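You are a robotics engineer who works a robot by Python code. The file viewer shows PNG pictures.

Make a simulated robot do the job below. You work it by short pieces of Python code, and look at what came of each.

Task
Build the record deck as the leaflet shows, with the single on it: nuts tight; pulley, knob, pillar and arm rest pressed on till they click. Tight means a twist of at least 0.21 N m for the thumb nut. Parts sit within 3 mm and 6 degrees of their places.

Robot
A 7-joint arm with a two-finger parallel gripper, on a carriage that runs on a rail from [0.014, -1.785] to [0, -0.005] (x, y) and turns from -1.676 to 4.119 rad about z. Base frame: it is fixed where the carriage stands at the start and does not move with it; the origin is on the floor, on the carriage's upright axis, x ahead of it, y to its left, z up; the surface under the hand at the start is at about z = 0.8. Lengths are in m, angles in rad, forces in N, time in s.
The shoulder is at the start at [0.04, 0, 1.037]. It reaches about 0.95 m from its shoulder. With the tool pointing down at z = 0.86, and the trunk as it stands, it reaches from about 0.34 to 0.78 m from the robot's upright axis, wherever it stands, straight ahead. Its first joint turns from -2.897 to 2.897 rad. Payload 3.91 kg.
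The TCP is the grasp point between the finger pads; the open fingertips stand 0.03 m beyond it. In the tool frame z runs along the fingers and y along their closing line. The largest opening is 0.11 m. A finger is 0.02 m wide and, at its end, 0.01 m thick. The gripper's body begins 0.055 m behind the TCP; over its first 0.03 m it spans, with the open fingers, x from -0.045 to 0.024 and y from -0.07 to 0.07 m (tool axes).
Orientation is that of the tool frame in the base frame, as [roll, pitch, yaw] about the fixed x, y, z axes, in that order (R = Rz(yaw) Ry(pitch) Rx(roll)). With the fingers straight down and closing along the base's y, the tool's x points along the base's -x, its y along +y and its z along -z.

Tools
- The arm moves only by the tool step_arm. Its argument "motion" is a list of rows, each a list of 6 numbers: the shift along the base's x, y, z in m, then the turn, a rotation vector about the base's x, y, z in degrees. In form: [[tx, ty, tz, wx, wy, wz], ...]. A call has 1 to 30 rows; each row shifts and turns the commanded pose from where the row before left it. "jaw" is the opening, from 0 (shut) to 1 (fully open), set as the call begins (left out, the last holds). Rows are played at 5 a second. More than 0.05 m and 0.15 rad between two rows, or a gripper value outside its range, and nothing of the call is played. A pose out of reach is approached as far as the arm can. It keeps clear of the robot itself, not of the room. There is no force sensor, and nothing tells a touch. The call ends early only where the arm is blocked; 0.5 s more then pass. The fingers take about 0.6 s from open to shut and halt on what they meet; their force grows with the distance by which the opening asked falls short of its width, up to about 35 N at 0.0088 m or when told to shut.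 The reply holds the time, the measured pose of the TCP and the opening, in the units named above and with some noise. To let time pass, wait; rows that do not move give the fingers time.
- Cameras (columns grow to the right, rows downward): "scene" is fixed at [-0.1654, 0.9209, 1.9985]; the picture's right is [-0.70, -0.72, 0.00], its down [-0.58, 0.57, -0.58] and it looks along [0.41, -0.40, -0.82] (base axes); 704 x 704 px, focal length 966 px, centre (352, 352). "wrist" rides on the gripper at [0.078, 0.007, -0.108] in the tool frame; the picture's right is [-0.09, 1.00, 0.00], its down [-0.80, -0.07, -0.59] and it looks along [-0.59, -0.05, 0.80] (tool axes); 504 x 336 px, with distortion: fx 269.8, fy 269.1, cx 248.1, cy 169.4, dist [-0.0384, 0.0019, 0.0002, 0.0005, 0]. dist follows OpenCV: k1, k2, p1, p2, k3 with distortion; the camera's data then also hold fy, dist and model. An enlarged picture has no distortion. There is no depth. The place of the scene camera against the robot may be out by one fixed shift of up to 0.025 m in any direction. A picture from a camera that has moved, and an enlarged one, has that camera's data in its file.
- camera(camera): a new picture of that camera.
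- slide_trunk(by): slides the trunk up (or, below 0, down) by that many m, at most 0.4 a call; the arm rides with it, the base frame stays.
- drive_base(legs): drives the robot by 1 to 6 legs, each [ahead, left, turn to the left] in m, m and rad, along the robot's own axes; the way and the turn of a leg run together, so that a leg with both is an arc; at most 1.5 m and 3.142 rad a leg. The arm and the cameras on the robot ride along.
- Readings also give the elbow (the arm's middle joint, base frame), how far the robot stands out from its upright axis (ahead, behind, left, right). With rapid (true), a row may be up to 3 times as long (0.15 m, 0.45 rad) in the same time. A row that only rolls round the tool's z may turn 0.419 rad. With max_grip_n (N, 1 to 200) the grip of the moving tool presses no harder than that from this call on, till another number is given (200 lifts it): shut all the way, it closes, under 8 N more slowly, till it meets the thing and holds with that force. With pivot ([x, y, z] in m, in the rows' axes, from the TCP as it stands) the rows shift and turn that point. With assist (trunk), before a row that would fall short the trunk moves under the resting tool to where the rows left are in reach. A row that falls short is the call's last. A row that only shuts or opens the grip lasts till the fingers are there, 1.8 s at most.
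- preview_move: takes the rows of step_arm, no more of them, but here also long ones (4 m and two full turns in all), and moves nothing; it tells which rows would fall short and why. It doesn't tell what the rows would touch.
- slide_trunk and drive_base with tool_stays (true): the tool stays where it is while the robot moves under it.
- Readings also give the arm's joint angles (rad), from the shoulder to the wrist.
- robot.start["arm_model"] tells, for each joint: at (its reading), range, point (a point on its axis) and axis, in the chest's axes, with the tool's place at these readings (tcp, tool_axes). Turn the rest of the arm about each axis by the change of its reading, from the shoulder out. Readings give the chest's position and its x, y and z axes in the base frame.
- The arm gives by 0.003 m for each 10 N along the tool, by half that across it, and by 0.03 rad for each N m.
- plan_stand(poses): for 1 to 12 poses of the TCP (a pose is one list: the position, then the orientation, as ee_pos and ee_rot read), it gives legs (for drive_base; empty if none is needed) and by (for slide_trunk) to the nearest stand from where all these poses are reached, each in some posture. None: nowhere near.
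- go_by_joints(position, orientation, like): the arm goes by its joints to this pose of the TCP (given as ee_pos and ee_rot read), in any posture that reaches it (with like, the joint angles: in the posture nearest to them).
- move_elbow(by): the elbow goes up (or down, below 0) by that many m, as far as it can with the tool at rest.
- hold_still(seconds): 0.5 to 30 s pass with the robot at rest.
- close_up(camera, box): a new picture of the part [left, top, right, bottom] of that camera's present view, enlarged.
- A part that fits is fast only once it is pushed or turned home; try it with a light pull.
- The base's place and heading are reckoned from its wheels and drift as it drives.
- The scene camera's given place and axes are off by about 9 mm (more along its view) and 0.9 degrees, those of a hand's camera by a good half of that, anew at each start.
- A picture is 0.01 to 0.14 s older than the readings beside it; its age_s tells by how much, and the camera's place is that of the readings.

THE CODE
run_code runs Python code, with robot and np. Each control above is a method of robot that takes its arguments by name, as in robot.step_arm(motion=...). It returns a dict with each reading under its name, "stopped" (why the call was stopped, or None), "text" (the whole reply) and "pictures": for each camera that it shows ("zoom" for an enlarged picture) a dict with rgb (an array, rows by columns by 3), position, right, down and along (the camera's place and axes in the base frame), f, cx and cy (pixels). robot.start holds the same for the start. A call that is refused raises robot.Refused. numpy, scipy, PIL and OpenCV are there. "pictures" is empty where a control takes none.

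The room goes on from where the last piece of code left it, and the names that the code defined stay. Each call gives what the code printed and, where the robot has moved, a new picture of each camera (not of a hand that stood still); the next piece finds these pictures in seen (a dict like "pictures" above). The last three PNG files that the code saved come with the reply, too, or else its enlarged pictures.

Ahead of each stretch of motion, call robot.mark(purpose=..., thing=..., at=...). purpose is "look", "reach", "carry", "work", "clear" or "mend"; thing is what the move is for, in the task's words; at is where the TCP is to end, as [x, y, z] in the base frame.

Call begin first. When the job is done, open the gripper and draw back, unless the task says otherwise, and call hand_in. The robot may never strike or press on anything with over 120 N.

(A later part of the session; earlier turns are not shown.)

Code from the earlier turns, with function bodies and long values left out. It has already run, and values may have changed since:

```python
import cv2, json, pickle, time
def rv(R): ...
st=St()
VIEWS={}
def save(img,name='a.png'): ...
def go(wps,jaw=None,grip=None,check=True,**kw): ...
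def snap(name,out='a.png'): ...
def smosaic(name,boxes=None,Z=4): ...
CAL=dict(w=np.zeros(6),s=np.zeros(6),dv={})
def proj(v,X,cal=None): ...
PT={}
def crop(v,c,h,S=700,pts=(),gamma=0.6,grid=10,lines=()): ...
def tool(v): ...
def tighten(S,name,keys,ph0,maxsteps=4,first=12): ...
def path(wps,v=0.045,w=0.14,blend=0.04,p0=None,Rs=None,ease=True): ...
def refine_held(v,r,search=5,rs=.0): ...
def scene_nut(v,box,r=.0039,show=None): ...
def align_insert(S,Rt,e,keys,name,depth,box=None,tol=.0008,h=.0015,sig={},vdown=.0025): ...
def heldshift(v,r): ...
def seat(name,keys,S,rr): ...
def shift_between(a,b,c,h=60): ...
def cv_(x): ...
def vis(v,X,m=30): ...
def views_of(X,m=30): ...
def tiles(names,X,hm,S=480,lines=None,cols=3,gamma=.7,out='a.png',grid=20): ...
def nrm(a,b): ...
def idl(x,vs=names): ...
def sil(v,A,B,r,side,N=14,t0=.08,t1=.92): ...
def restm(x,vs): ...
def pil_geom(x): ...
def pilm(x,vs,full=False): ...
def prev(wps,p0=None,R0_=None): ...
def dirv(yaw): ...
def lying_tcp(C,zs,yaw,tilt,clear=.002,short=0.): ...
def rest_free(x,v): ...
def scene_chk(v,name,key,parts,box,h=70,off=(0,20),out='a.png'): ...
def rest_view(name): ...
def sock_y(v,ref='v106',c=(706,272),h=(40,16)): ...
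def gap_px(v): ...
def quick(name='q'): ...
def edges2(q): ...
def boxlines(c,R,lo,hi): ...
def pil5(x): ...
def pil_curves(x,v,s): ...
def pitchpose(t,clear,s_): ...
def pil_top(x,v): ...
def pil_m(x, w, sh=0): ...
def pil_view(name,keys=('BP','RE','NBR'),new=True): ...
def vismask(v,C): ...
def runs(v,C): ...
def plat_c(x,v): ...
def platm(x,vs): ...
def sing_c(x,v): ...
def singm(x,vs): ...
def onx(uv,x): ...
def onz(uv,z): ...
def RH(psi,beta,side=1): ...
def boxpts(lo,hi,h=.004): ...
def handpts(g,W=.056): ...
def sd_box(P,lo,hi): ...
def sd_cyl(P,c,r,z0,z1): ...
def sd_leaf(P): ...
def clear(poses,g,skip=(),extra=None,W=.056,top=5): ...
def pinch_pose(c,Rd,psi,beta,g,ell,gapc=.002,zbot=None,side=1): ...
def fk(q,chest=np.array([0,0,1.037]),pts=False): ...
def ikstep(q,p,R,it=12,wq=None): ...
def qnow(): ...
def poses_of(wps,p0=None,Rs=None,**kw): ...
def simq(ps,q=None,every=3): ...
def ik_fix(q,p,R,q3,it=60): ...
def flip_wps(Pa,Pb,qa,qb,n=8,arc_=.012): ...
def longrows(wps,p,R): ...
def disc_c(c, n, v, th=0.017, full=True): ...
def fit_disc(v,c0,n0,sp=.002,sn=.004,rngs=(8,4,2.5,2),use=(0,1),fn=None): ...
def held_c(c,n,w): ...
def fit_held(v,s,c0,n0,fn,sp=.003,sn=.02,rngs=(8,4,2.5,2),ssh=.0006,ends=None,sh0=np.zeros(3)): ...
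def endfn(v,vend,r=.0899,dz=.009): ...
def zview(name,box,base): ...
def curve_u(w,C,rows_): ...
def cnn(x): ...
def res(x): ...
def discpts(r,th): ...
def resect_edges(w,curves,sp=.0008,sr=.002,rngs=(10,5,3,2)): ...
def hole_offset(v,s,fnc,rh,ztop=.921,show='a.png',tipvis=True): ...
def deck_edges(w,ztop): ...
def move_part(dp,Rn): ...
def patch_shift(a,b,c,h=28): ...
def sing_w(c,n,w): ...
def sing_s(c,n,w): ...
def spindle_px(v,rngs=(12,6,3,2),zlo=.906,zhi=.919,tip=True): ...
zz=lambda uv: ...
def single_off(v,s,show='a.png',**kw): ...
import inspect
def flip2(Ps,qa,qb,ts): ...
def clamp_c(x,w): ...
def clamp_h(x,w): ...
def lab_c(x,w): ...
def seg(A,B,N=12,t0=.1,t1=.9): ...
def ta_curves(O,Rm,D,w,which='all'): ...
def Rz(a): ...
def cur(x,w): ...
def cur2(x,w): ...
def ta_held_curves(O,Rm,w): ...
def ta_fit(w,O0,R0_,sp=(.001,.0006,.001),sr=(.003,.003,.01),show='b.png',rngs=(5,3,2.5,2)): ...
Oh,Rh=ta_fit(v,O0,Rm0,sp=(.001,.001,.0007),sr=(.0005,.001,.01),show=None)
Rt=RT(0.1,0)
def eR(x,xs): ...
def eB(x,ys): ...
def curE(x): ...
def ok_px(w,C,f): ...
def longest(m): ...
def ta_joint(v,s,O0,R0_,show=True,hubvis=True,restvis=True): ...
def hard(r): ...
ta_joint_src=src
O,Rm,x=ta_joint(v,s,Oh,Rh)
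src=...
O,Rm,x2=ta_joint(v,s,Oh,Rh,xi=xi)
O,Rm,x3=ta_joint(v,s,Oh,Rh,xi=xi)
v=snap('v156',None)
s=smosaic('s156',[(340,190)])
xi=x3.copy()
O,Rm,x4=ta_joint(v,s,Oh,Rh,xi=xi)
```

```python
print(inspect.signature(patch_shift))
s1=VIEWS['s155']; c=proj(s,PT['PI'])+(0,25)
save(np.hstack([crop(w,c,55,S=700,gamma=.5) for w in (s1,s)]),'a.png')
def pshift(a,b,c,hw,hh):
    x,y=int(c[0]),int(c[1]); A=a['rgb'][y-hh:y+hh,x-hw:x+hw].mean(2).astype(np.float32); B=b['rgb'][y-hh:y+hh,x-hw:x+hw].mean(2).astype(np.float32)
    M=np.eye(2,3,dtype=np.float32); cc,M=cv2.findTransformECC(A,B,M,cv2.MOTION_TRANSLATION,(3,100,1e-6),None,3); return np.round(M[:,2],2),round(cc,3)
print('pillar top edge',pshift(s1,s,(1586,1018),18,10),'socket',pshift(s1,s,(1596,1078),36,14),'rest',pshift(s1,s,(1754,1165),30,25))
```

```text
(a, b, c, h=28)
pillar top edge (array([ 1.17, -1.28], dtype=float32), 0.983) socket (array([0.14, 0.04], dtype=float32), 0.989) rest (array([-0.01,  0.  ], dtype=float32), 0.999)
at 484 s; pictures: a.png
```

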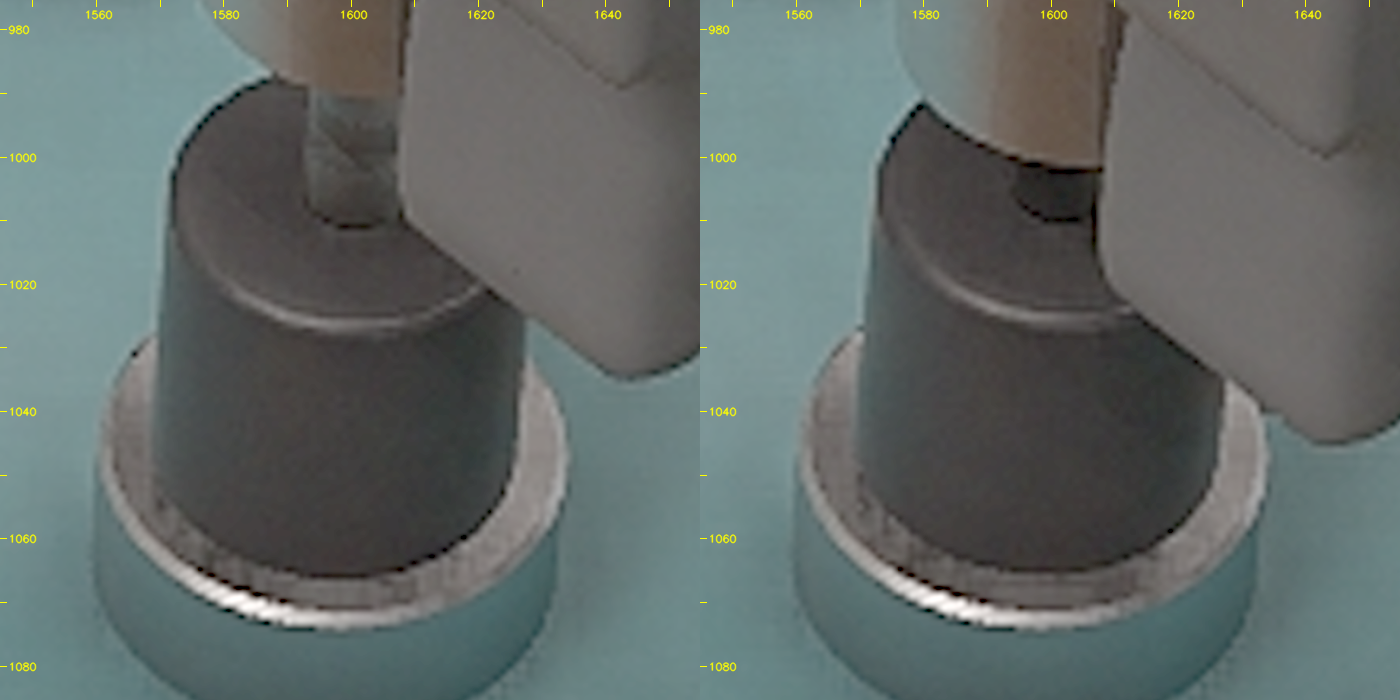

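```python
r=go([(st.p+np.array([0,.0011,-.001]),Rt),(st.p+np.array([0.0001,.0012,-.0062]),Rt)],v=.002,blend=.0005)
v=snap('v157',None); s=smosaic('s157',[(340,190)])
xi=x4.copy(); xi[:6]*=.3
O,Rm,x5=ta_joint(v,s,Oh,Rh,xi=xi)
print('pillar top edge',pshift(s1,s,(1582,1026),14,8),pshift(s1,s,(1572,1030),6,10),'rest',pshift(s1,s,(1754,1165),30,25))
```

```text
t 485.5 cmd [0.453  0.1854 0.95  ] cam-cmd [-0.6 -1.2 -1.1] ee-cmd [-2.1 -0.8 -0.1] rot [  3.5  -6.  -11.1] gap 0.0068 q [-1.208, 0.55, -0.984, 1.998, 0.59, 0.901, -0.086] chest 1.0383
edge med px 0.24 inl 0.86 sd [0.19 0.24 0.19 1.58 1.34 1.1  0.07 0.07 0.08 2.02 1.94 0.98 0.12 0.22 0.05 0.06 0.17 0.12]
[-0.81 -0.43 -2.41  0.99 -2.31  3.5  -0.5   0.12  0.16 -1.93 15.74  3.39  0.19 -0.26  0.17 -0.07  0.18 -0.82]
hub-pillar [ 1.18 -1.33  4.03] saddle-rest [ 1.33 -1.43  2.32] n [-1.22 -0.58]
pillar top edge (array([-0.02, -0.67], dtype=float32), 0.985) (array([-0. , -0.8], dtype=float32), 0.985) rest (array([-0.06,  0.03], dtype=float32), 0.967)
at 486 s; pictures: scene, wrist, a.png
```

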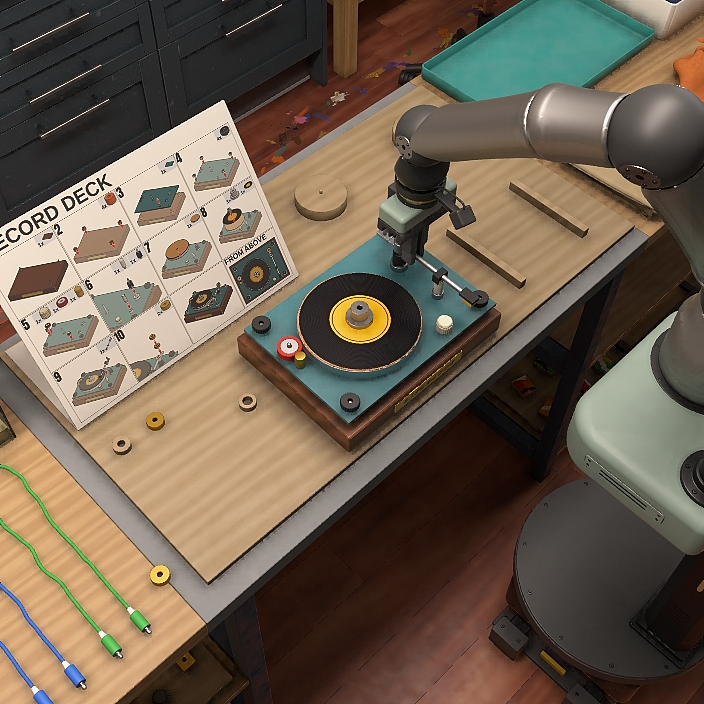

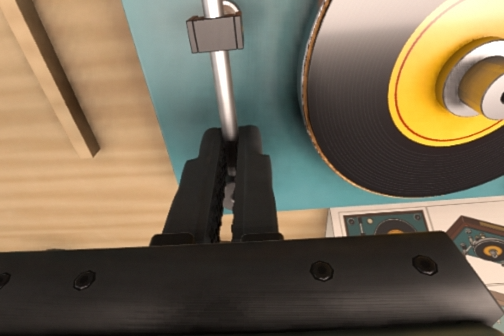

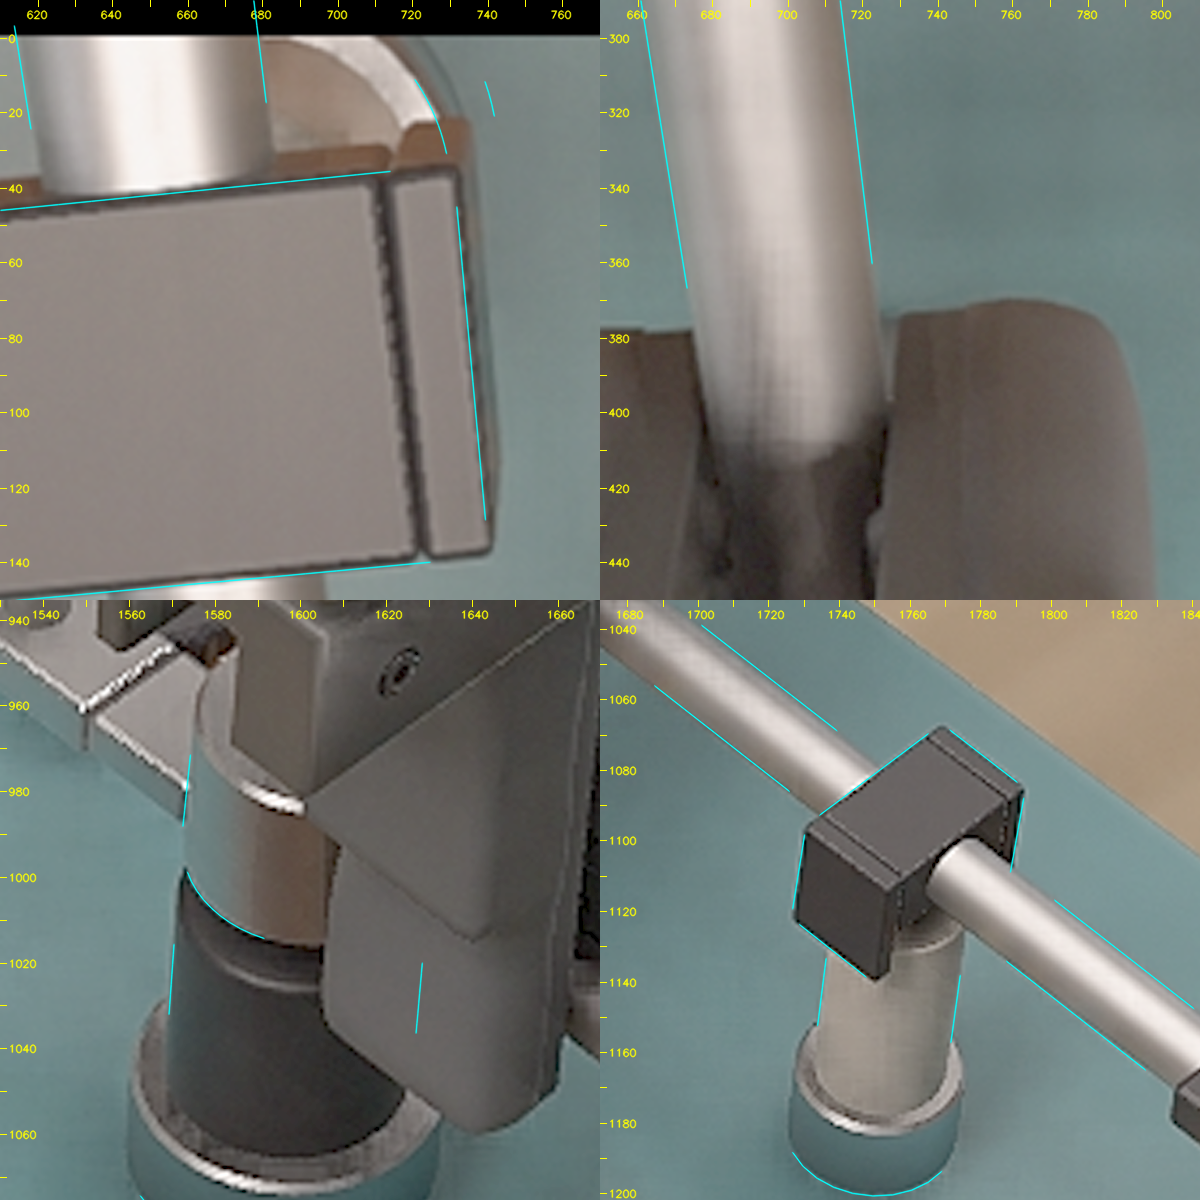

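```python
xi=x4.copy(); xi[:6]=np.array([-.0018,.0018,.0003,-.002,-.001,.002])
O,Rm,x5=ta_joint(v,s,Oh,Rh,xi=xi)
```

```text
edge med px 0.24 inl 0.86 sd [0.17 0.23 0.19 1.49 1.21 1.11 0.08 0.07 0.07 2.03 2.22 1.05 0.13 0.21 0.05 0.05 0.17 0.1 ]
[-1.43  1.17 -0.85 -1.35  0.77  1.52 -0.4   0.14  0.04 -1.68 12.32  2.42  0.26 -0.32  0.14 -0.11 -0.04  0.94]
hub-pillar [ 0.02 -0.24  5.4 ] saddle-rest [ 0.17 -0.1   4.21] n [-0.85 -0.43]
at 486 s; pictures: a.png
```

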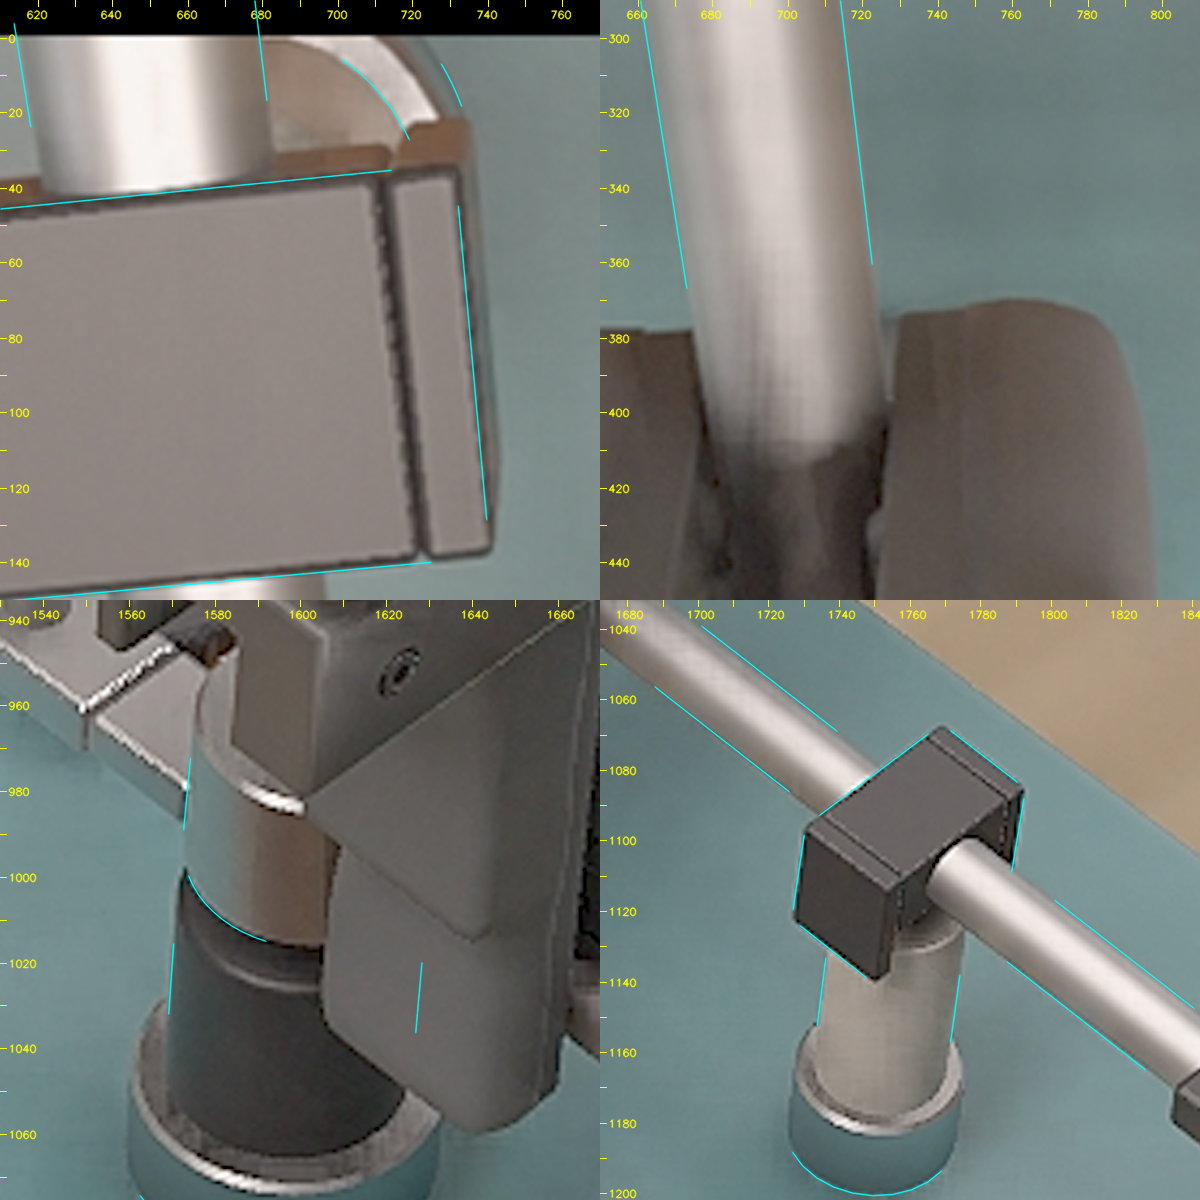

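```python
r=go([(st.p+np.array([-.0002,.0003,-.0056]),Rt)],v=.0018)
v=snap('v158',None); s=smosaic('s158',[(340,190)])
best=None
xi=x5.copy(); xi[:3]=np.array([-.0002,.0002,-.0002])+(np.array([.4753+.0006,.1854,0])-np.array([.4759,.1854,0]))
p,R=tool(v); O_=p+R@Oh; xi[:3]=np.array([PT['PI'][0],PT['PI'][1],PT['PI'][2]+.0002])-O_; xi[3:6]=0; print(xi[:3])
O,Rm,x6=ta_joint(v,s,Oh,Rh,xi=xi)
print('pillar edge',pshift(s1,s,(1572,1034),6,8),'rest',pshift(s1,s,(1754,1170),30,20))
```

```text
t 486.8 cmd [0.4528 0.1857 0.9444] cam-cmd [-1.7  0.1 -1.7] ee-cmd [-1.7 -0.7 -0.4] rot [  3.6  -3.9 -10.2] gap 0.0068 q [-1.203, 0.557, -0.976, 2.004, 0.599, 0.89, -0.091] chest 1.0383
[ 0.0002 -0.0001  0.0002]
edge med px 0.26 inl 0.83 sd [0.18 0.23 0.17 1.53 1.23 1.12 0.06 0.07 0.07 1.97 1.8  0.95 0.13 0.21 0.06 0.06 0.17 0.11]
[-0.72  0.15  0.2  -1.13 -0.87  2.24 -0.25  0.08 -0.02 -0.95  8.3   0.89  0.52 -0.64  0.17 -0.1  -0.28  0.94]
hub-pillar [-0.56  0.41  0.37] saddle-rest [-0.42  0.53 -0.46] n [-0.6  -0.41]
pillar edge (array([1.17, 3.44], dtype=float32), 0.923) rest (array([-0.06,  0.04], dtype=float32), 0.957)
at 487 s; pictures: scene, wrist, a.png
```

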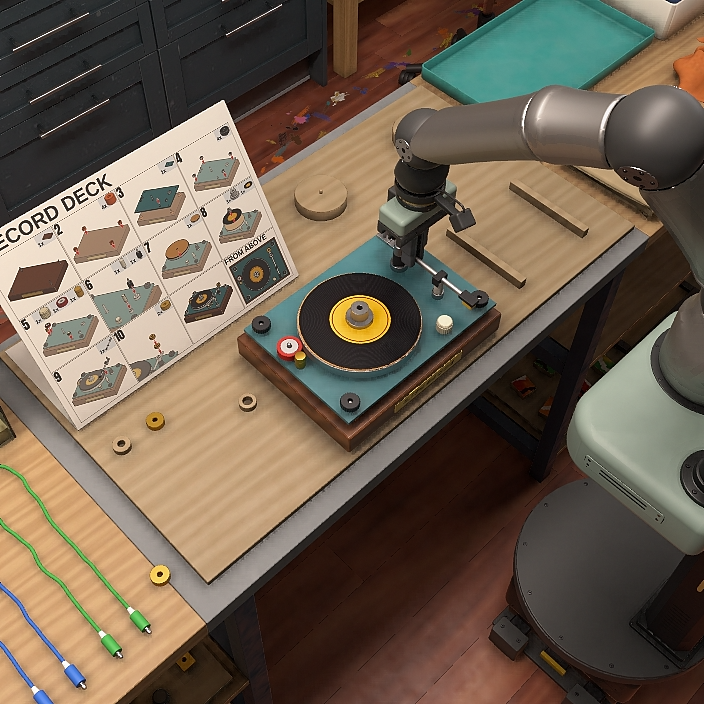

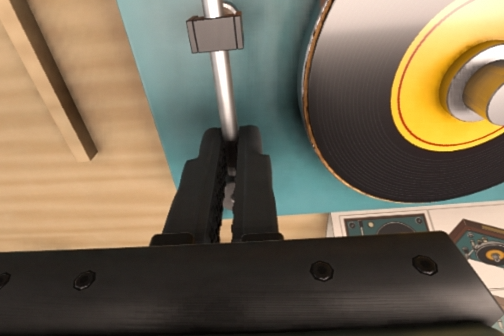

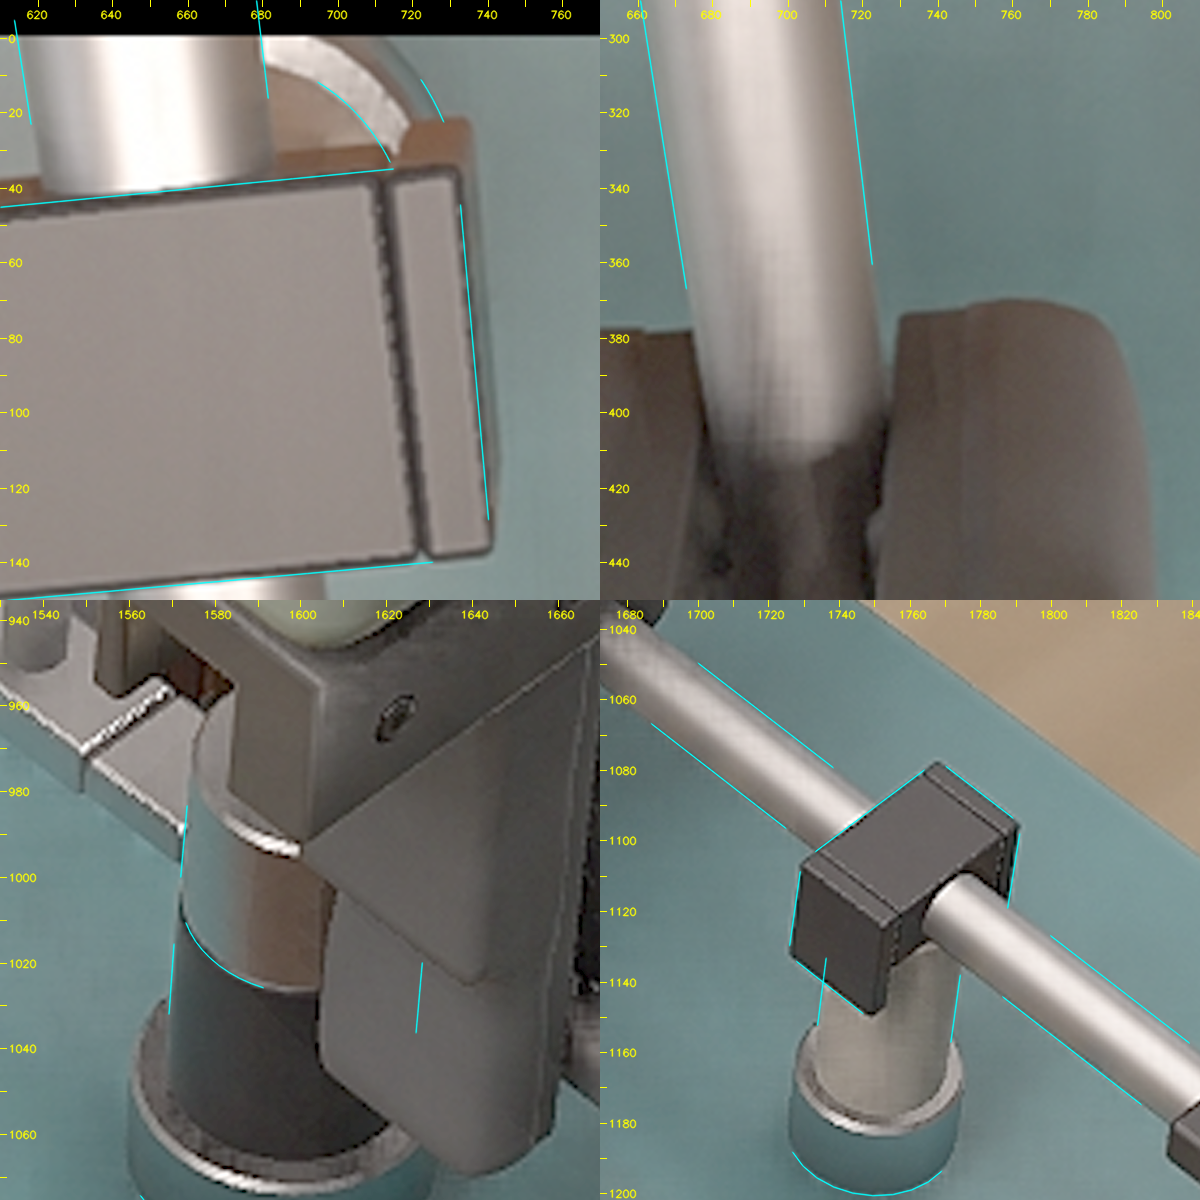

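```python
names=[k for k,w in VIEWS.items() if w.get('cam')=='scene' and w['rgb'].shape[0]>2000 and w['rgb'][1030,1600].sum()>0]
print(names)
for i,l in enumerate(st.log):
    if np.linalg.norm(l['p'][:2]-np.array([.4755,.1854]))<.035 and l['p'][2]<.99: print(i,round(l['r']['time_s'],1),np.round(l['p'],4),l['r']['finger_gap'],np.round((np.array(l['r']['ee_pos'])-l['p'])*1e3,1))
print([(k,np.round(w['cmd_p'],4)) for k,w in VIEWS.items() if 'cmd_p' in w and np.linalg.norm(w['cmd_p'][:2]-np.array([.4755,.1854]))<.035])
print('saddle shift',pshift(VIEWS['v155'],VIEWS['v156'],(655,100),60,30),pshift(VIEWS['v155'],VIEWS['v157'],(655,100),60,30),pshift(VIEWS['v155'],VIEWS['v158'],(655,100),60,30))
```

```text
['s0', 's1', 's2', 's25', 's26', 's27', 's30', 'sc', 's78', 's90', 's100', 's101', 's103', 's105', 's120', 's121', 's122', 's126', 's128', 's130', 's131', 's132', 's133', 's134', 's135', 's136', 's141', 's142', 's143', 's144', 's147', 's150', 's151', 's154', 's155', 's156', 's157', 's158']
200 395.8 [0.47   0.1703 0.9408] 0.0205 [ 0.2 -1.  -1.1]
201 396.8 [0.4695 0.17   0.9339] 0.0205 [-3.1 -0.2 -0.4]
202 397.4 [0.4716 0.1693 0.9323] 0.0205 [-1.9  0.9 -0.5]
203 398.5 [0.4714 0.1692 0.9261] 0.0205 [-2.   0.2  0.5]
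204 400.2 [0.4719 0.1707 0.9152] 0.0205 [-2.7 -1.7  7.2]
205 401.1 [0.4714 0.1692 0.9215] 0.0205 [-2.1 -0.1  1. ]
206 401.8 [0.4714 0.1692 0.9215] 0.0213 [-2.2 -0.1  1. ]
207 403.3 [0.4714 0.1692 0.928 ] 0.0213 [-2.2 -0.3 -1.8]
208 404.1 [0.4714 0.1692 0.928 ] 0.0759 [-2.4  0.5 -0.4]
241 482.4 [0.4514 0.1855 0.9647] 0.0068 [-3.2  1.3  0.2]
242 482.9 [0.4529 0.1842 0.962 ] 0.0068 [-2.9  0.7  0.4]
243 484.0 [0.4529 0.1842 0.9562] 0.0068 [-3.  -0.1 -0. ]
244 485.5 [0.453  0.1854 0.95  ] 0.0068 [-2.1 -0.8 -0.1]
245 486.8 [0.4528 0.1857 0.9444] 0.0068 [-1.7 -0.7 -0.4]
[('v120', array([0.47  , 0.1703, 0.9408])), ('v121', array([0.4695, 0.17  , 0.9339])), ('v122', array([0.4716, 0.1693, 0.9323])), ('v123', array([0.4714, 0.1692, 0.9261])), ('v124', array([0.4719, 0.1707, 0.9152])), ('v125', array([0.4714, 0.1692, 0.928 ])), ('v154', array([0.4514, 0.1855, 0.9647])), ('v155', array([0.4529, 0.1842, 0.962 ])), ('v156', array([0.4529, 0.1842, 0.9562])), ('v157', array([0.453 , 0.1854, 0.95  ])), ('v158', array([0.4528, 0.1857, 0.9444]))]
saddle shift (array([-0.02, -0.17], dtype=float32), 0.965) (array([-0.2 , -0.56], dtype=float32), 0.854) (array([-0.17, -0.74], dtype=float32), 0.81)
at 487 s; pictures: none, as the robot has not moved
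```

```python
print([k for k in VIEWS if k[1:].isdigit() and 100<=int(k[1:])<=127])
print({k:np.round(CAL['dv'][k]*1e3,2) for k in CAL['dv'] if k in('v123','v124','v125')})
ims=[]
for k in ('v123','v124','v125'):
    w=VIEWS[k]; ims.append(crop(w,proj(w,PT['PI']),170,S=600,gamma=.5))
save(np.hstack(ims),'a.png')
ims=[crop(VIEWS[k],(1600,1020),70,S=450,gamma=.5) for k in ('s122','s126','s144','s151')]
save(np.hstack(ims),'b.png')
```

```text
['v100', 's100', 'v101', 's101', 'v102', 'v103', 's103', 'v104', 'v105', 's105', 'v106', 'v107', 'v108', 'v109', 'v110', 's110', 'v111', 'v112', 'v113', 's113', 'v114', 'v115', 'v116', 'v117', 's117', 'v118', 'v119', 's119', 'v120', 's120', 'v121', 's121', 'v122', 's122', 'v123', 'v124', 'v125', 'v126', 's126', 'v127']
{'v123': array([ 0.18,  1.08,  0.12,  0.38, -0.42,  0.75]), 'v124': array([ 0.8 ,  0.84, -0.14,  0.07, -0.7 ,  0.11]), 'v125': array([ 0.39,  1.43,  0.03,  0.28, -0.78,  0.13])}
at 487 s; pictures: a.png, b.png
```

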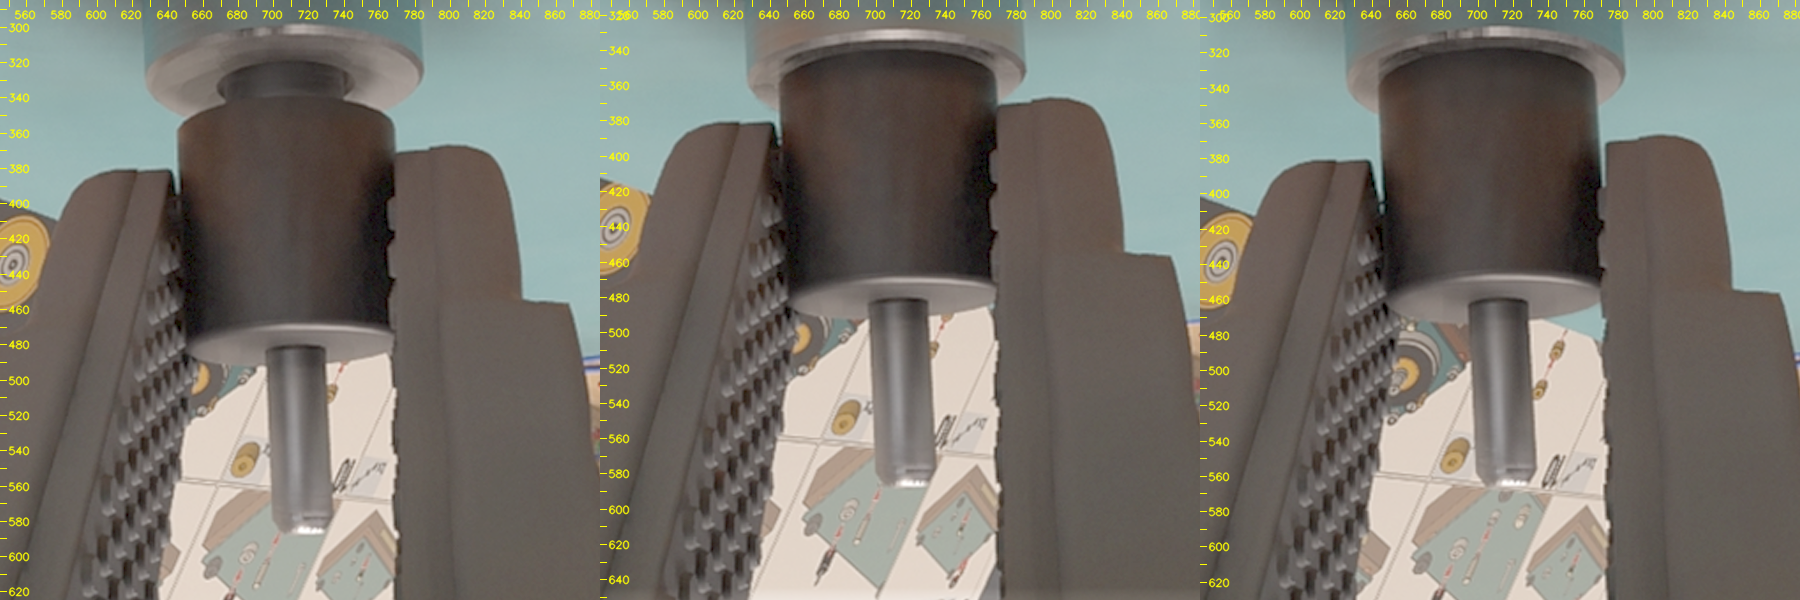

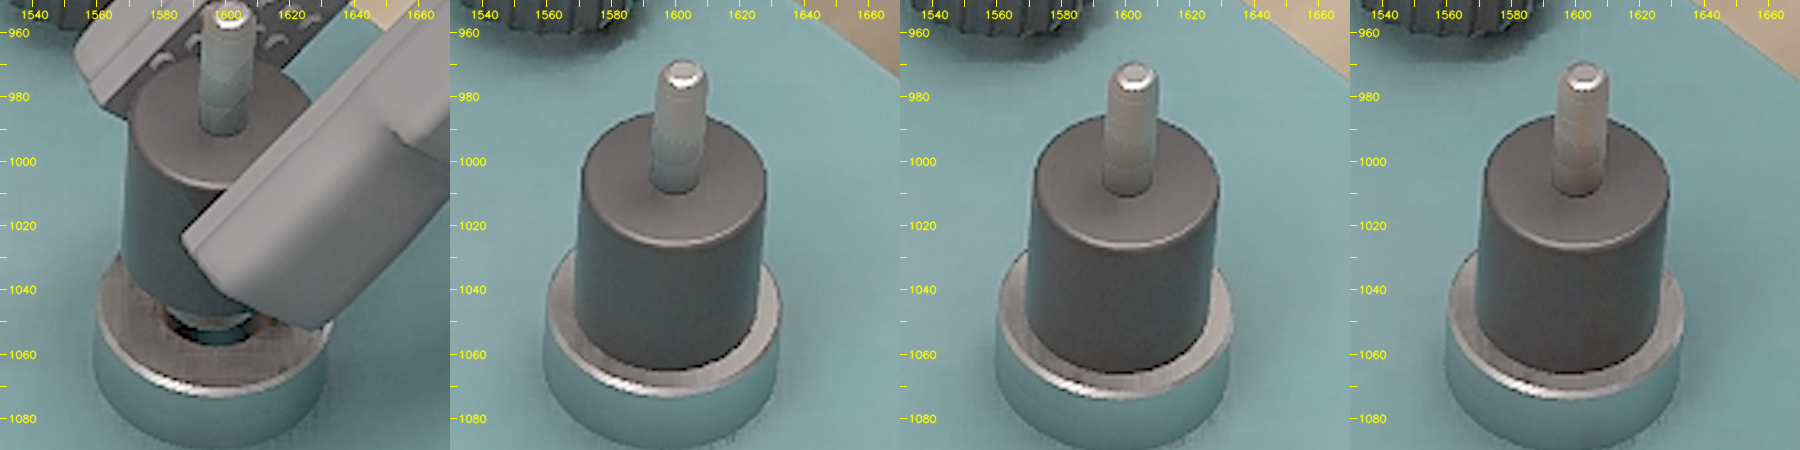

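```python
for i,l in enumerate(st.log):
    if np.linalg.norm(l['p'][:2]-np.array([.3954,.1857]))<.035 and l['p'][2]<.99: print(i,round(l['r']['time_s'],1),np.round(l['p'],4),l['r']['finger_gap'],np.round((np.array(l['r']['ee_pos'])-l['p'])*1e3,1))
kk=[k for k,w in VIEWS.items() if 'cmd_p' in w and np.linalg.norm(w['cmd_p'][:2]-np.array([.3954,.1857]))<.035]
print([(k,np.round(VIEWS[k]['cmd_p'],4)) for k in kk])
ims=[]
for k in kk:
    w=VIEWS[k]; im=crop(w,proj(w,np.array([.3954,.1857,.904])),130,S=400,gamma=.6,grid=20); cv2.putText(im,k,(40,390),0,.8,(255,255,0),2); ims.append(im)
while len(ims)%4: ims.append(np.zeros_like(ims[0]))
save(np.vstack([np.hstack(ims[i:i+4]) for i in range(0,len(ims),4)]),'a.png')
```

```text
166 347.8 [0.3932 0.1788 0.946 ] 0.0124 [-2.3 -0.5 -1. ]
167 348.8 [0.3947 0.1786 0.9372] 0.0125 [-2.5 -0.2 -0.4]
168 350.1 [0.3949 0.1777 0.9299] 0.0125 [-2.5  0.5  0.4]
169 351.6 [0.3947 0.1781 0.9205] 0.0124 [-2.  -0.1  6.3]
170 353.0 [0.3944 0.177  0.9311] 0.0125 [-1.3  0.6 -1.1]
171 354.4 [0.3944 0.177  0.9379] 0.0125 [-1.9  0.6 -2.2]
172 356.3 [0.3947 0.1784 0.9182] 0.0124 [-2.3 -0.6  8.3]
173 357.7 [0.3943 0.1771 0.9297] 0.0125 [-2.   0.2 -1. ]
174 359.4 [0.3943 0.1771 0.9385] 0.0125 [-1.7  2.4  0. ]
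175 360.8 [0.3939 0.1765 0.9305] 0.0125 [-2.   1.3  0.9]
176 361.2 [0.3939 0.1765 0.9295] 0.0125 [-1.5  0.4 -0.2]
177 361.7 [0.3939 0.1765 0.9285] 0.0124 [-1.   0.5 -0.9]
178 362.0 [0.3939 0.1765 0.9275] 0.0125 [-1.   0.5  0.1]
179 362.5 [0.3939 0.1765 0.9265] 0.0124 [-2.1  0.7  0.2]
180 362.8 [0.3939 0.1765 0.9255] 0.0124 [-2.1  0.7  1.2]
181 363.1 [0.3939 0.1765 0.9245] 0.0124 [-2.1  0.6  2.2]
182 364.2 [0.3943 0.1776 0.9185] 0.0124 [-2.6 -0.6  8.2]
183 365.3 [0.3939 0.1765 0.9262] 0.0124 [-2.1  0.7  0.5]
184 366.1 [0.3939 0.1765 0.9262] 0.0132 [-2.1  0.7  0.2]
185 367.6 [0.3939 0.1765 0.9325] 0.0138 [-1.8  0.8 -2.5]
186 368.1 [0.3939 0.1765 0.9335] 0.0138 [-2.1  0.3 -1.3]
187 368.6 [0.3939 0.1765 0.9345] 0.0138 [-1.4  1.  -0.7]
188 369.1 [0.3939 0.1765 0.9355] 0.014 [-2.  -0.4 -0.2]
189 369.4 [0.3939 0.1765 0.9365] 0.0134 [-2.  -0.5 -1.2]
190 370.0 [0.3939 0.1765 0.9365] 0.0475 [-1.3  1.2 -1.5]
[('v1', array([0.385, 0.17 , 1.06 ])), ('v100', array([0.3932, 0.1788, 0.946 ])), ('v101', array([0.3947, 0.1786, 0.9372])), ('v102', array([0.3949, 0.1777, 0.9299])), ('v103', array([0.3947, 0.1781, 0.9205])), ('v104', array([0.3944, 0.177 , 0.9311])), ('v105', array([0.3944, 0.177 , 0.9379])), ('v106', array([0.3947, 0.1784, 0.9182])), ('v107', array([0.3943, 0.1771, 0.9297])), ('v108', array([0.3943, 0.1771, 0.9385])), ('v109', array([0.3939, 0.1765, 0.9325])), ('v110', array([0.3939, 0.1765, 0.9365]))]
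at 487 s; pictures: a.png
```

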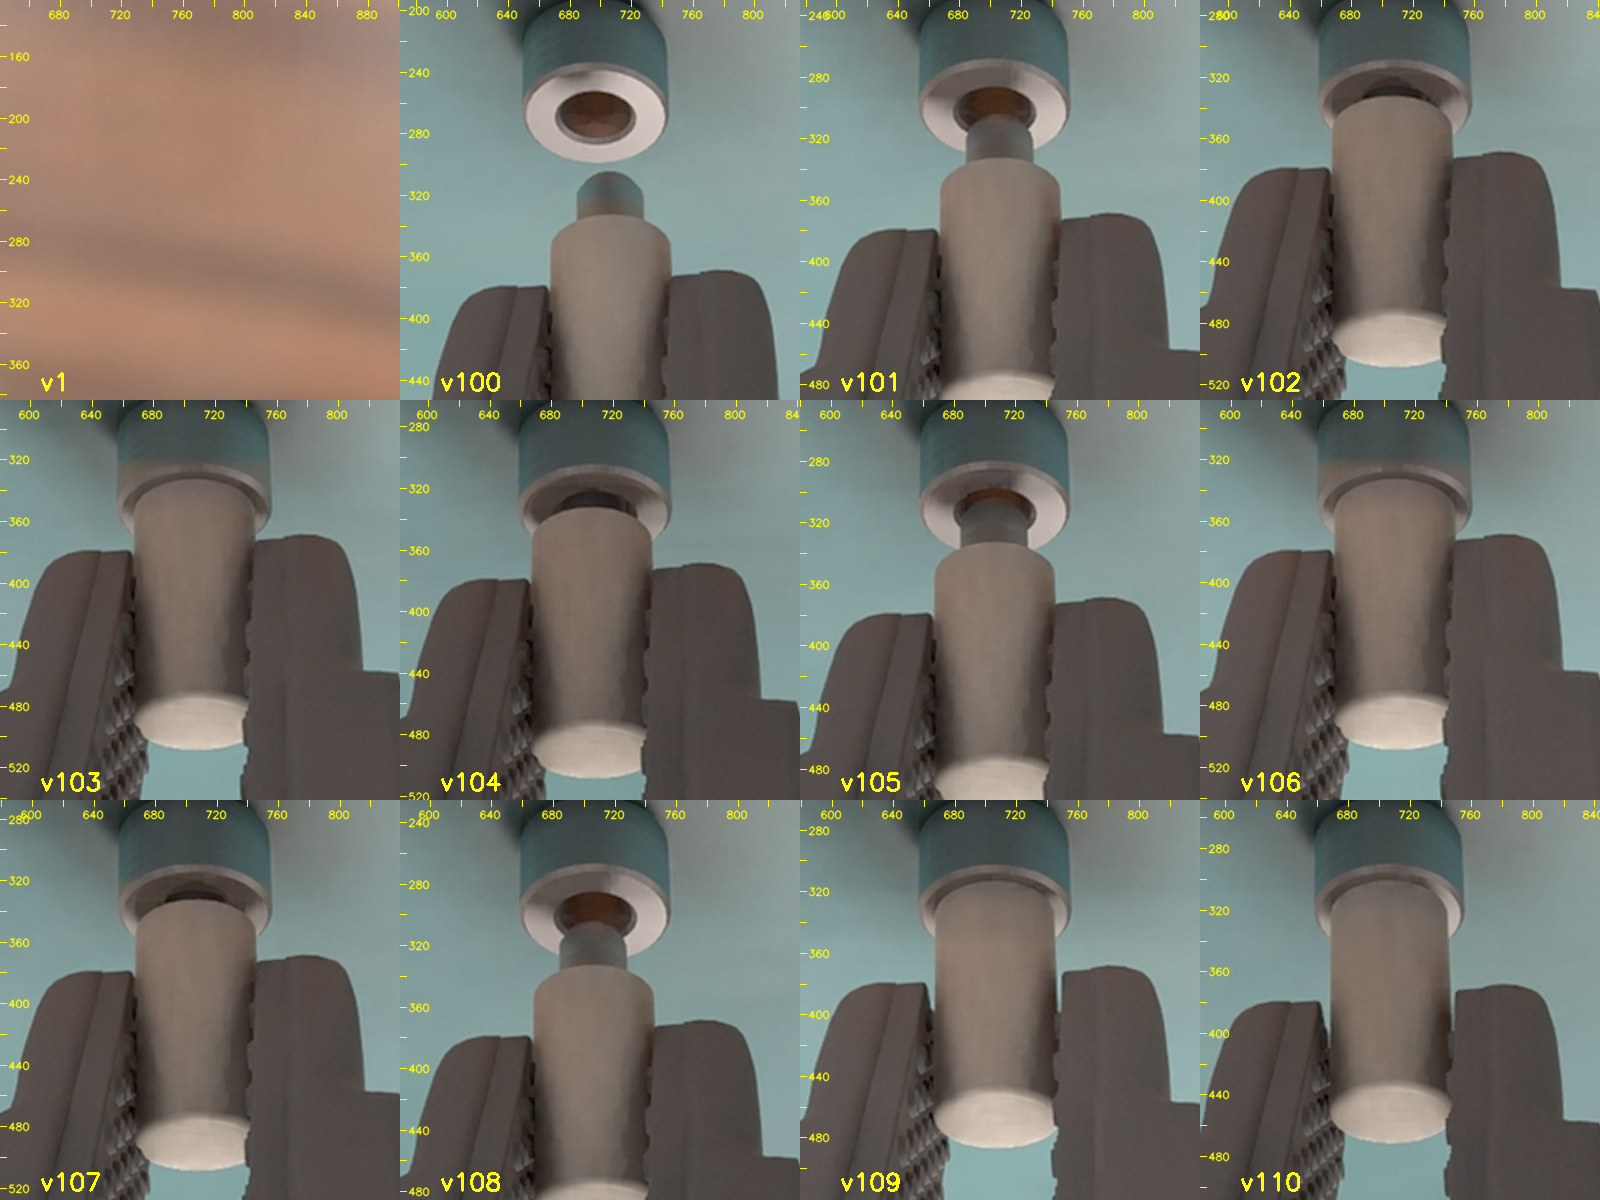

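```python
ims=[]
for k,c in (('v106',(707,338)),('v109',(706,318)),('v110',(706,307)),('v124',(707,345)),('v125',(706,323))):
    im=crop(VIEWS[k],c,45 if k<'v12' else 70,S=520,gamma=.55); cv2.putText(im,k,(40,500),0,.8,(255,255,0),2); ims.append(im)
ims.append(np.zeros_like(ims[0]))
save(np.vstack([np.hstack(ims[:3]),np.hstack(ims[3:])]),'a.png')
print([ (k,np.round(w['cmd_p'],4)) for k,w in VIEWS.items() if 'cmd_p' in w and (np.linalg.norm(w['cmd_p'][:2]-np.array([.4407,.4191]))<.02 or np.linalg.norm(w['cmd_p'][:2]-np.array([.3455,.2256]))<.02)])
```

```text
[('v78', array([0.346 , 0.2259, 0.9537])), ('v79', array([0.3477, 0.2281, 0.9284])), ('v80', array([0.3468, 0.2275, 0.9153])), ('v81', array([0.3468, 0.2275, 0.9083])), ('v82', array([0.3468, 0.2275, 0.9188])), ('v85', array([0.433 , 0.4177, 0.9421])), ('v86', array([0.4343, 0.417 , 0.931 ])), ('v87', array([0.4338, 0.4176, 0.9213])), ('v88', array([0.4349, 0.4178, 0.9108])), ('v89', array([0.4338, 0.4176, 0.9202]))]
at 487 s; pictures: a.png
```

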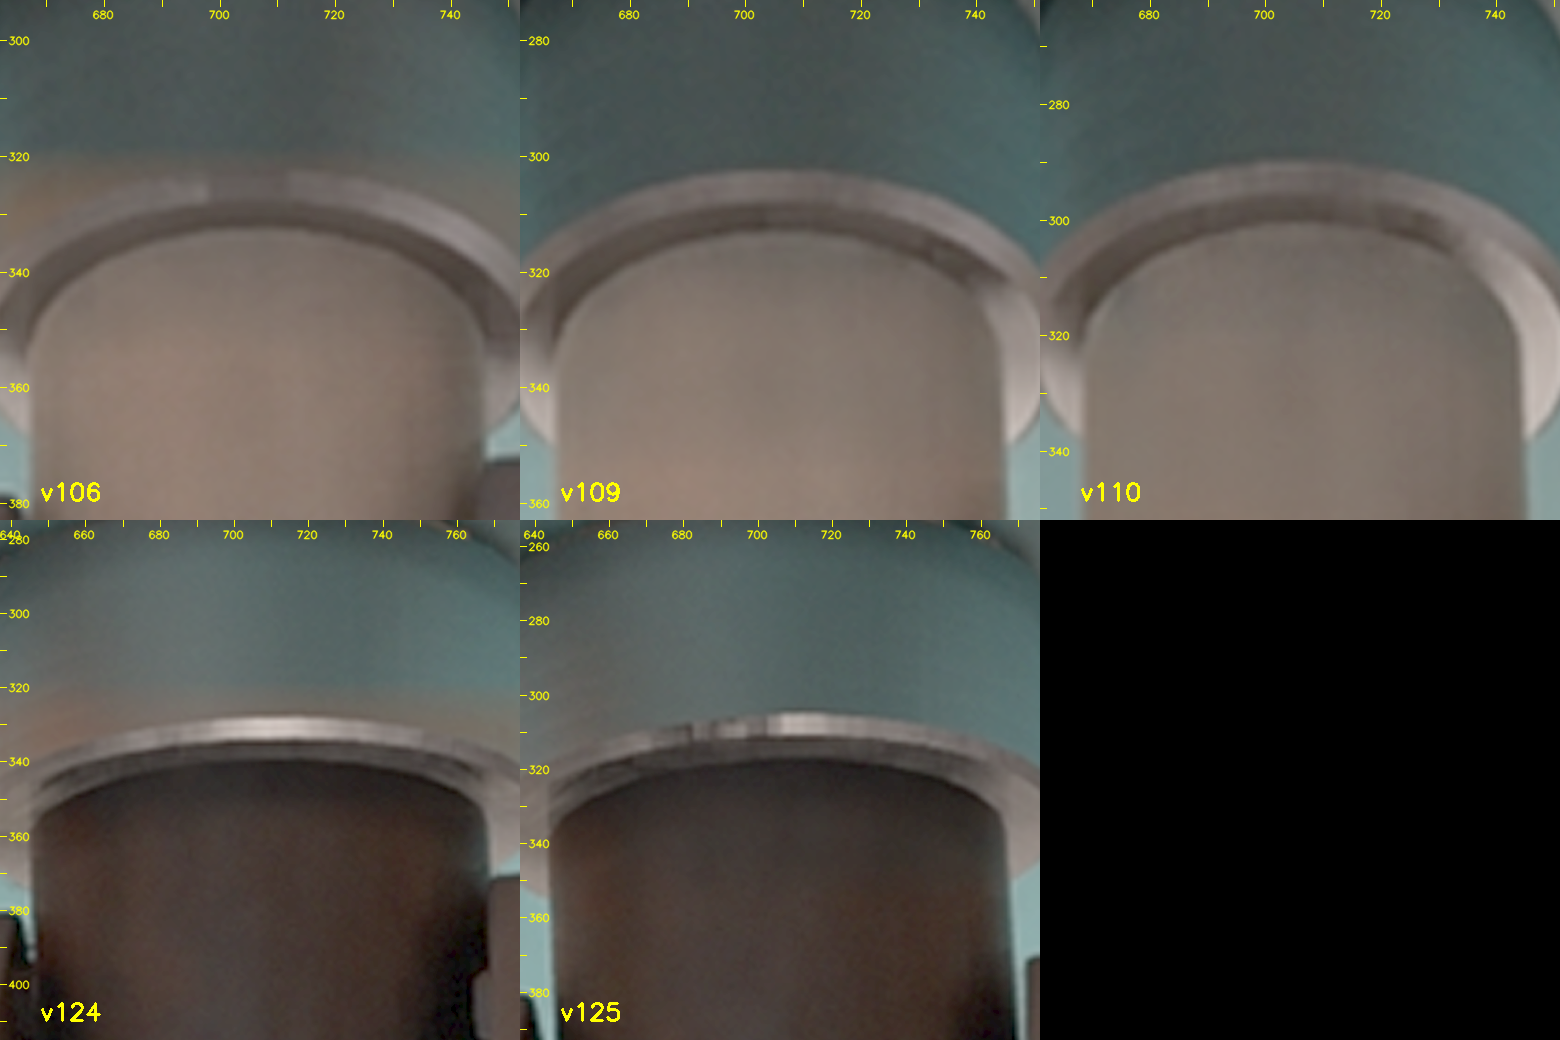

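```python
for nm,c in (('knob',(.3455,.2256)),('pulley',(.4407,.4191))):
    print(nm)
    for i,l in enumerate(st.log):
        if np.linalg.norm(l['p'][:2]-np.array(c))<.02 and l['p'][2]<.96: print(i,round(l['r']['time_s'],1),np.round(l['p'],4),l['r']['finger_gap'],np.round((np.array(l['r']['ee_pos'])-l['p'])*1e3,1))
ims=[]
for k in ('v79','v80','v81','v82','v86','v87','v88','v89'):
    w=VIEWS[k]; im=crop(w,(706,390),100,S=450,gamma=.6,grid=20); cv2.putText(im,k,(40,440),0,.8,(255,255,0),2); ims.append(im)
    p,R=tool(w); print(k,'tool-cmd',np.round((p-w['cmd_p'])*1e3,1),np.round(p,4),k in CAL['dv'])
save(np.vstack([np.hstack(ims[i:i+4]) for i in range(0,len(ims),4)]),'a.png')
for k in ['v%d'%i for i in list(range(100,111))+list(range(120,126))]:
    w=VIEWS[k]; p,R=tool(w); print(k,'tool-cmd',np.round((p-w['cmd_p'])*1e3,1),np.round(p,4),k in CAL['dv'],'tilt %.0f'%np.degrees(np.arccos(-R[2,2])),np.round(np.degrees(rv(R@w['cmd_R'].T)),2))
```

```text
knob
140 304.0 [0.346  0.2259 0.9537] 0.0228 [-2.  -2.9 -1.1]
141 305.4 [0.3477 0.2281 0.9284] 0.0228 [-1.6 -0.8 -2.2]
142 307.0 [0.3468 0.2275 0.9153] 0.0228 [-2.3 -1.7 -0.8]
143 308.3 [0.3468 0.2275 0.9083] 0.0228 [-2.2 -1.8  6.2]
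144 309.4 [0.3468 0.2275 0.9188] 0.0228 [-2.2 -1.7 -4.3]
145 310.0 [0.3468 0.2275 0.9188] 0.0316 [-0.6 -0.7 -1. ]
pulley
149 319.1 [0.433  0.4177 0.9421] 0.0146 [-1.3  0.9 -1.7]
150 320.1 [0.4343 0.417  0.931 ] 0.0146 [-1.4 -0.4 -2.3]
151 321.7 [0.4338 0.4176 0.9213] 0.0146 [-3.1  0.1 -1. ]
152 323.2 [0.4349 0.4178 0.9108] 0.0146 [-4.6 -1.   5.3]
153 324.3 [0.4338 0.4176 0.9202] 0.0146 [-3.3 -0.6 -4. ]
154 324.9 [0.4338 0.4176 0.9202] 0.0519 [-2.   0.3 -0.9]
v79 tool-cmd [-0.9 -1.9 -0.8] [0.3468 0.2262 0.9276] False
v80 tool-cmd [-1.1 -1.6 -0.5] [0.3457 0.226  0.9148] False
v81 tool-cmd [-1.3 -1.8  7.2] [0.3454 0.2257 0.9154] False
v82 tool-cmd [-1.3 -1.8 -3.3] [0.3454 0.2258 0.9155] False
v86 tool-cmd [-1.   0.  -2.2] [0.4334 0.4171 0.9287] True
v87 tool-cmd [-1.7  0.1 -0.9] [0.4321 0.4177 0.9204] True
v88 tool-cmd [-2.2 -0.   5.3] [0.4327 0.4178 0.9161] True
v89 tool-cmd [-1.7 -0.4 -3.7] [0.4321 0.4172 0.9165] True
v100 tool-cmd [-2.  -0.6  0.1] [0.3912 0.1782 0.946 ] True tilt 30 [ 0.21  0.06 -0.61]
v101 tool-cmd [-1.9  0.5 -0.1] [0.3928 0.1791 0.9371] True tilt 30 [ 0.18  0.01 -0.58]
v102 tool-cmd [-1.4  1.1 -0.9] [0.3935 0.1789 0.929 ] True tilt 30 [-0.06  0.01 -0.99]
v103 tool-cmd [-1.8 -0.   6.6] [0.393  0.178  0.9271] True tilt 30 [ 0.42  0.09 -0.58]
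v104 tool-cmd [-1.1  1.2 -0.4] [0.3933 0.1782 0.9307] True tilt 30 [ 0.09  0.03 -0.6 ]
v105 tool-cmd [-1.6  0.6 -2.2] [0.3928 0.1777 0.9358] True tilt 30 [ 0.22  0.07 -0.66]
v106 tool-cmd [-1.8 -0.4  8.8] [0.3929 0.1781 0.927 ] True tilt 31 [ 0.58 -0.11 -0.56]
v107 tool-cmd [-1.4  1.4 -0. ] [0.3929 0.1785 0.9297] True tilt 30 [ 0.06 -0.09 -0.59]
v108 tool-cmd [-1.   1.6 -0.5] [0.3933 0.1787 0.938 ] True tilt 30 [ 0.17 -0.17 -0.52]
v109 tool-cmd [-1.   1.6 -1.1] [0.3929 0.1781 0.9314] True tilt 30 [ 0.01  0.14 -0.47]
v110 tool-cmd [-0.8  0.2 -1.9] [0.3931 0.1767 0.9346] False tilt 30 [ 0.07  0.08 -0.51]
v120 tool-cmd [ 0.7  0.1 -0.9] [0.4707 0.1704 0.9399] True tilt 45 [ 0.4   0.19 -0.55]
v121 tool-cmd [-2.3  0.7  0.4] [0.4672 0.1707 0.9344] True tilt 45 [ 0.44  0.1  -0.65]
v122 tool-cmd [-0.8  0.7 -0.8] [0.4708 0.17   0.9315] True tilt 45 [ 0.41  0.36 -0.12]
v123 tool-cmd [-1.   0.9  1. ] [0.4703 0.1701 0.9271] True tilt 45 [ 0.36  0.3  -0.16]
v124 tool-cmd [-2.2 -0.7  7.1] [0.4698 0.17   0.9223] True tilt 46 [ 0.75 -0.17 -0.05]
v125 tool-cmd [-1.4  1.4 -1.9] [0.47   0.1706 0.9261] True tilt 45 [ 0.23  0.21 -0.44]
at 487 s; pictures: a.png
```

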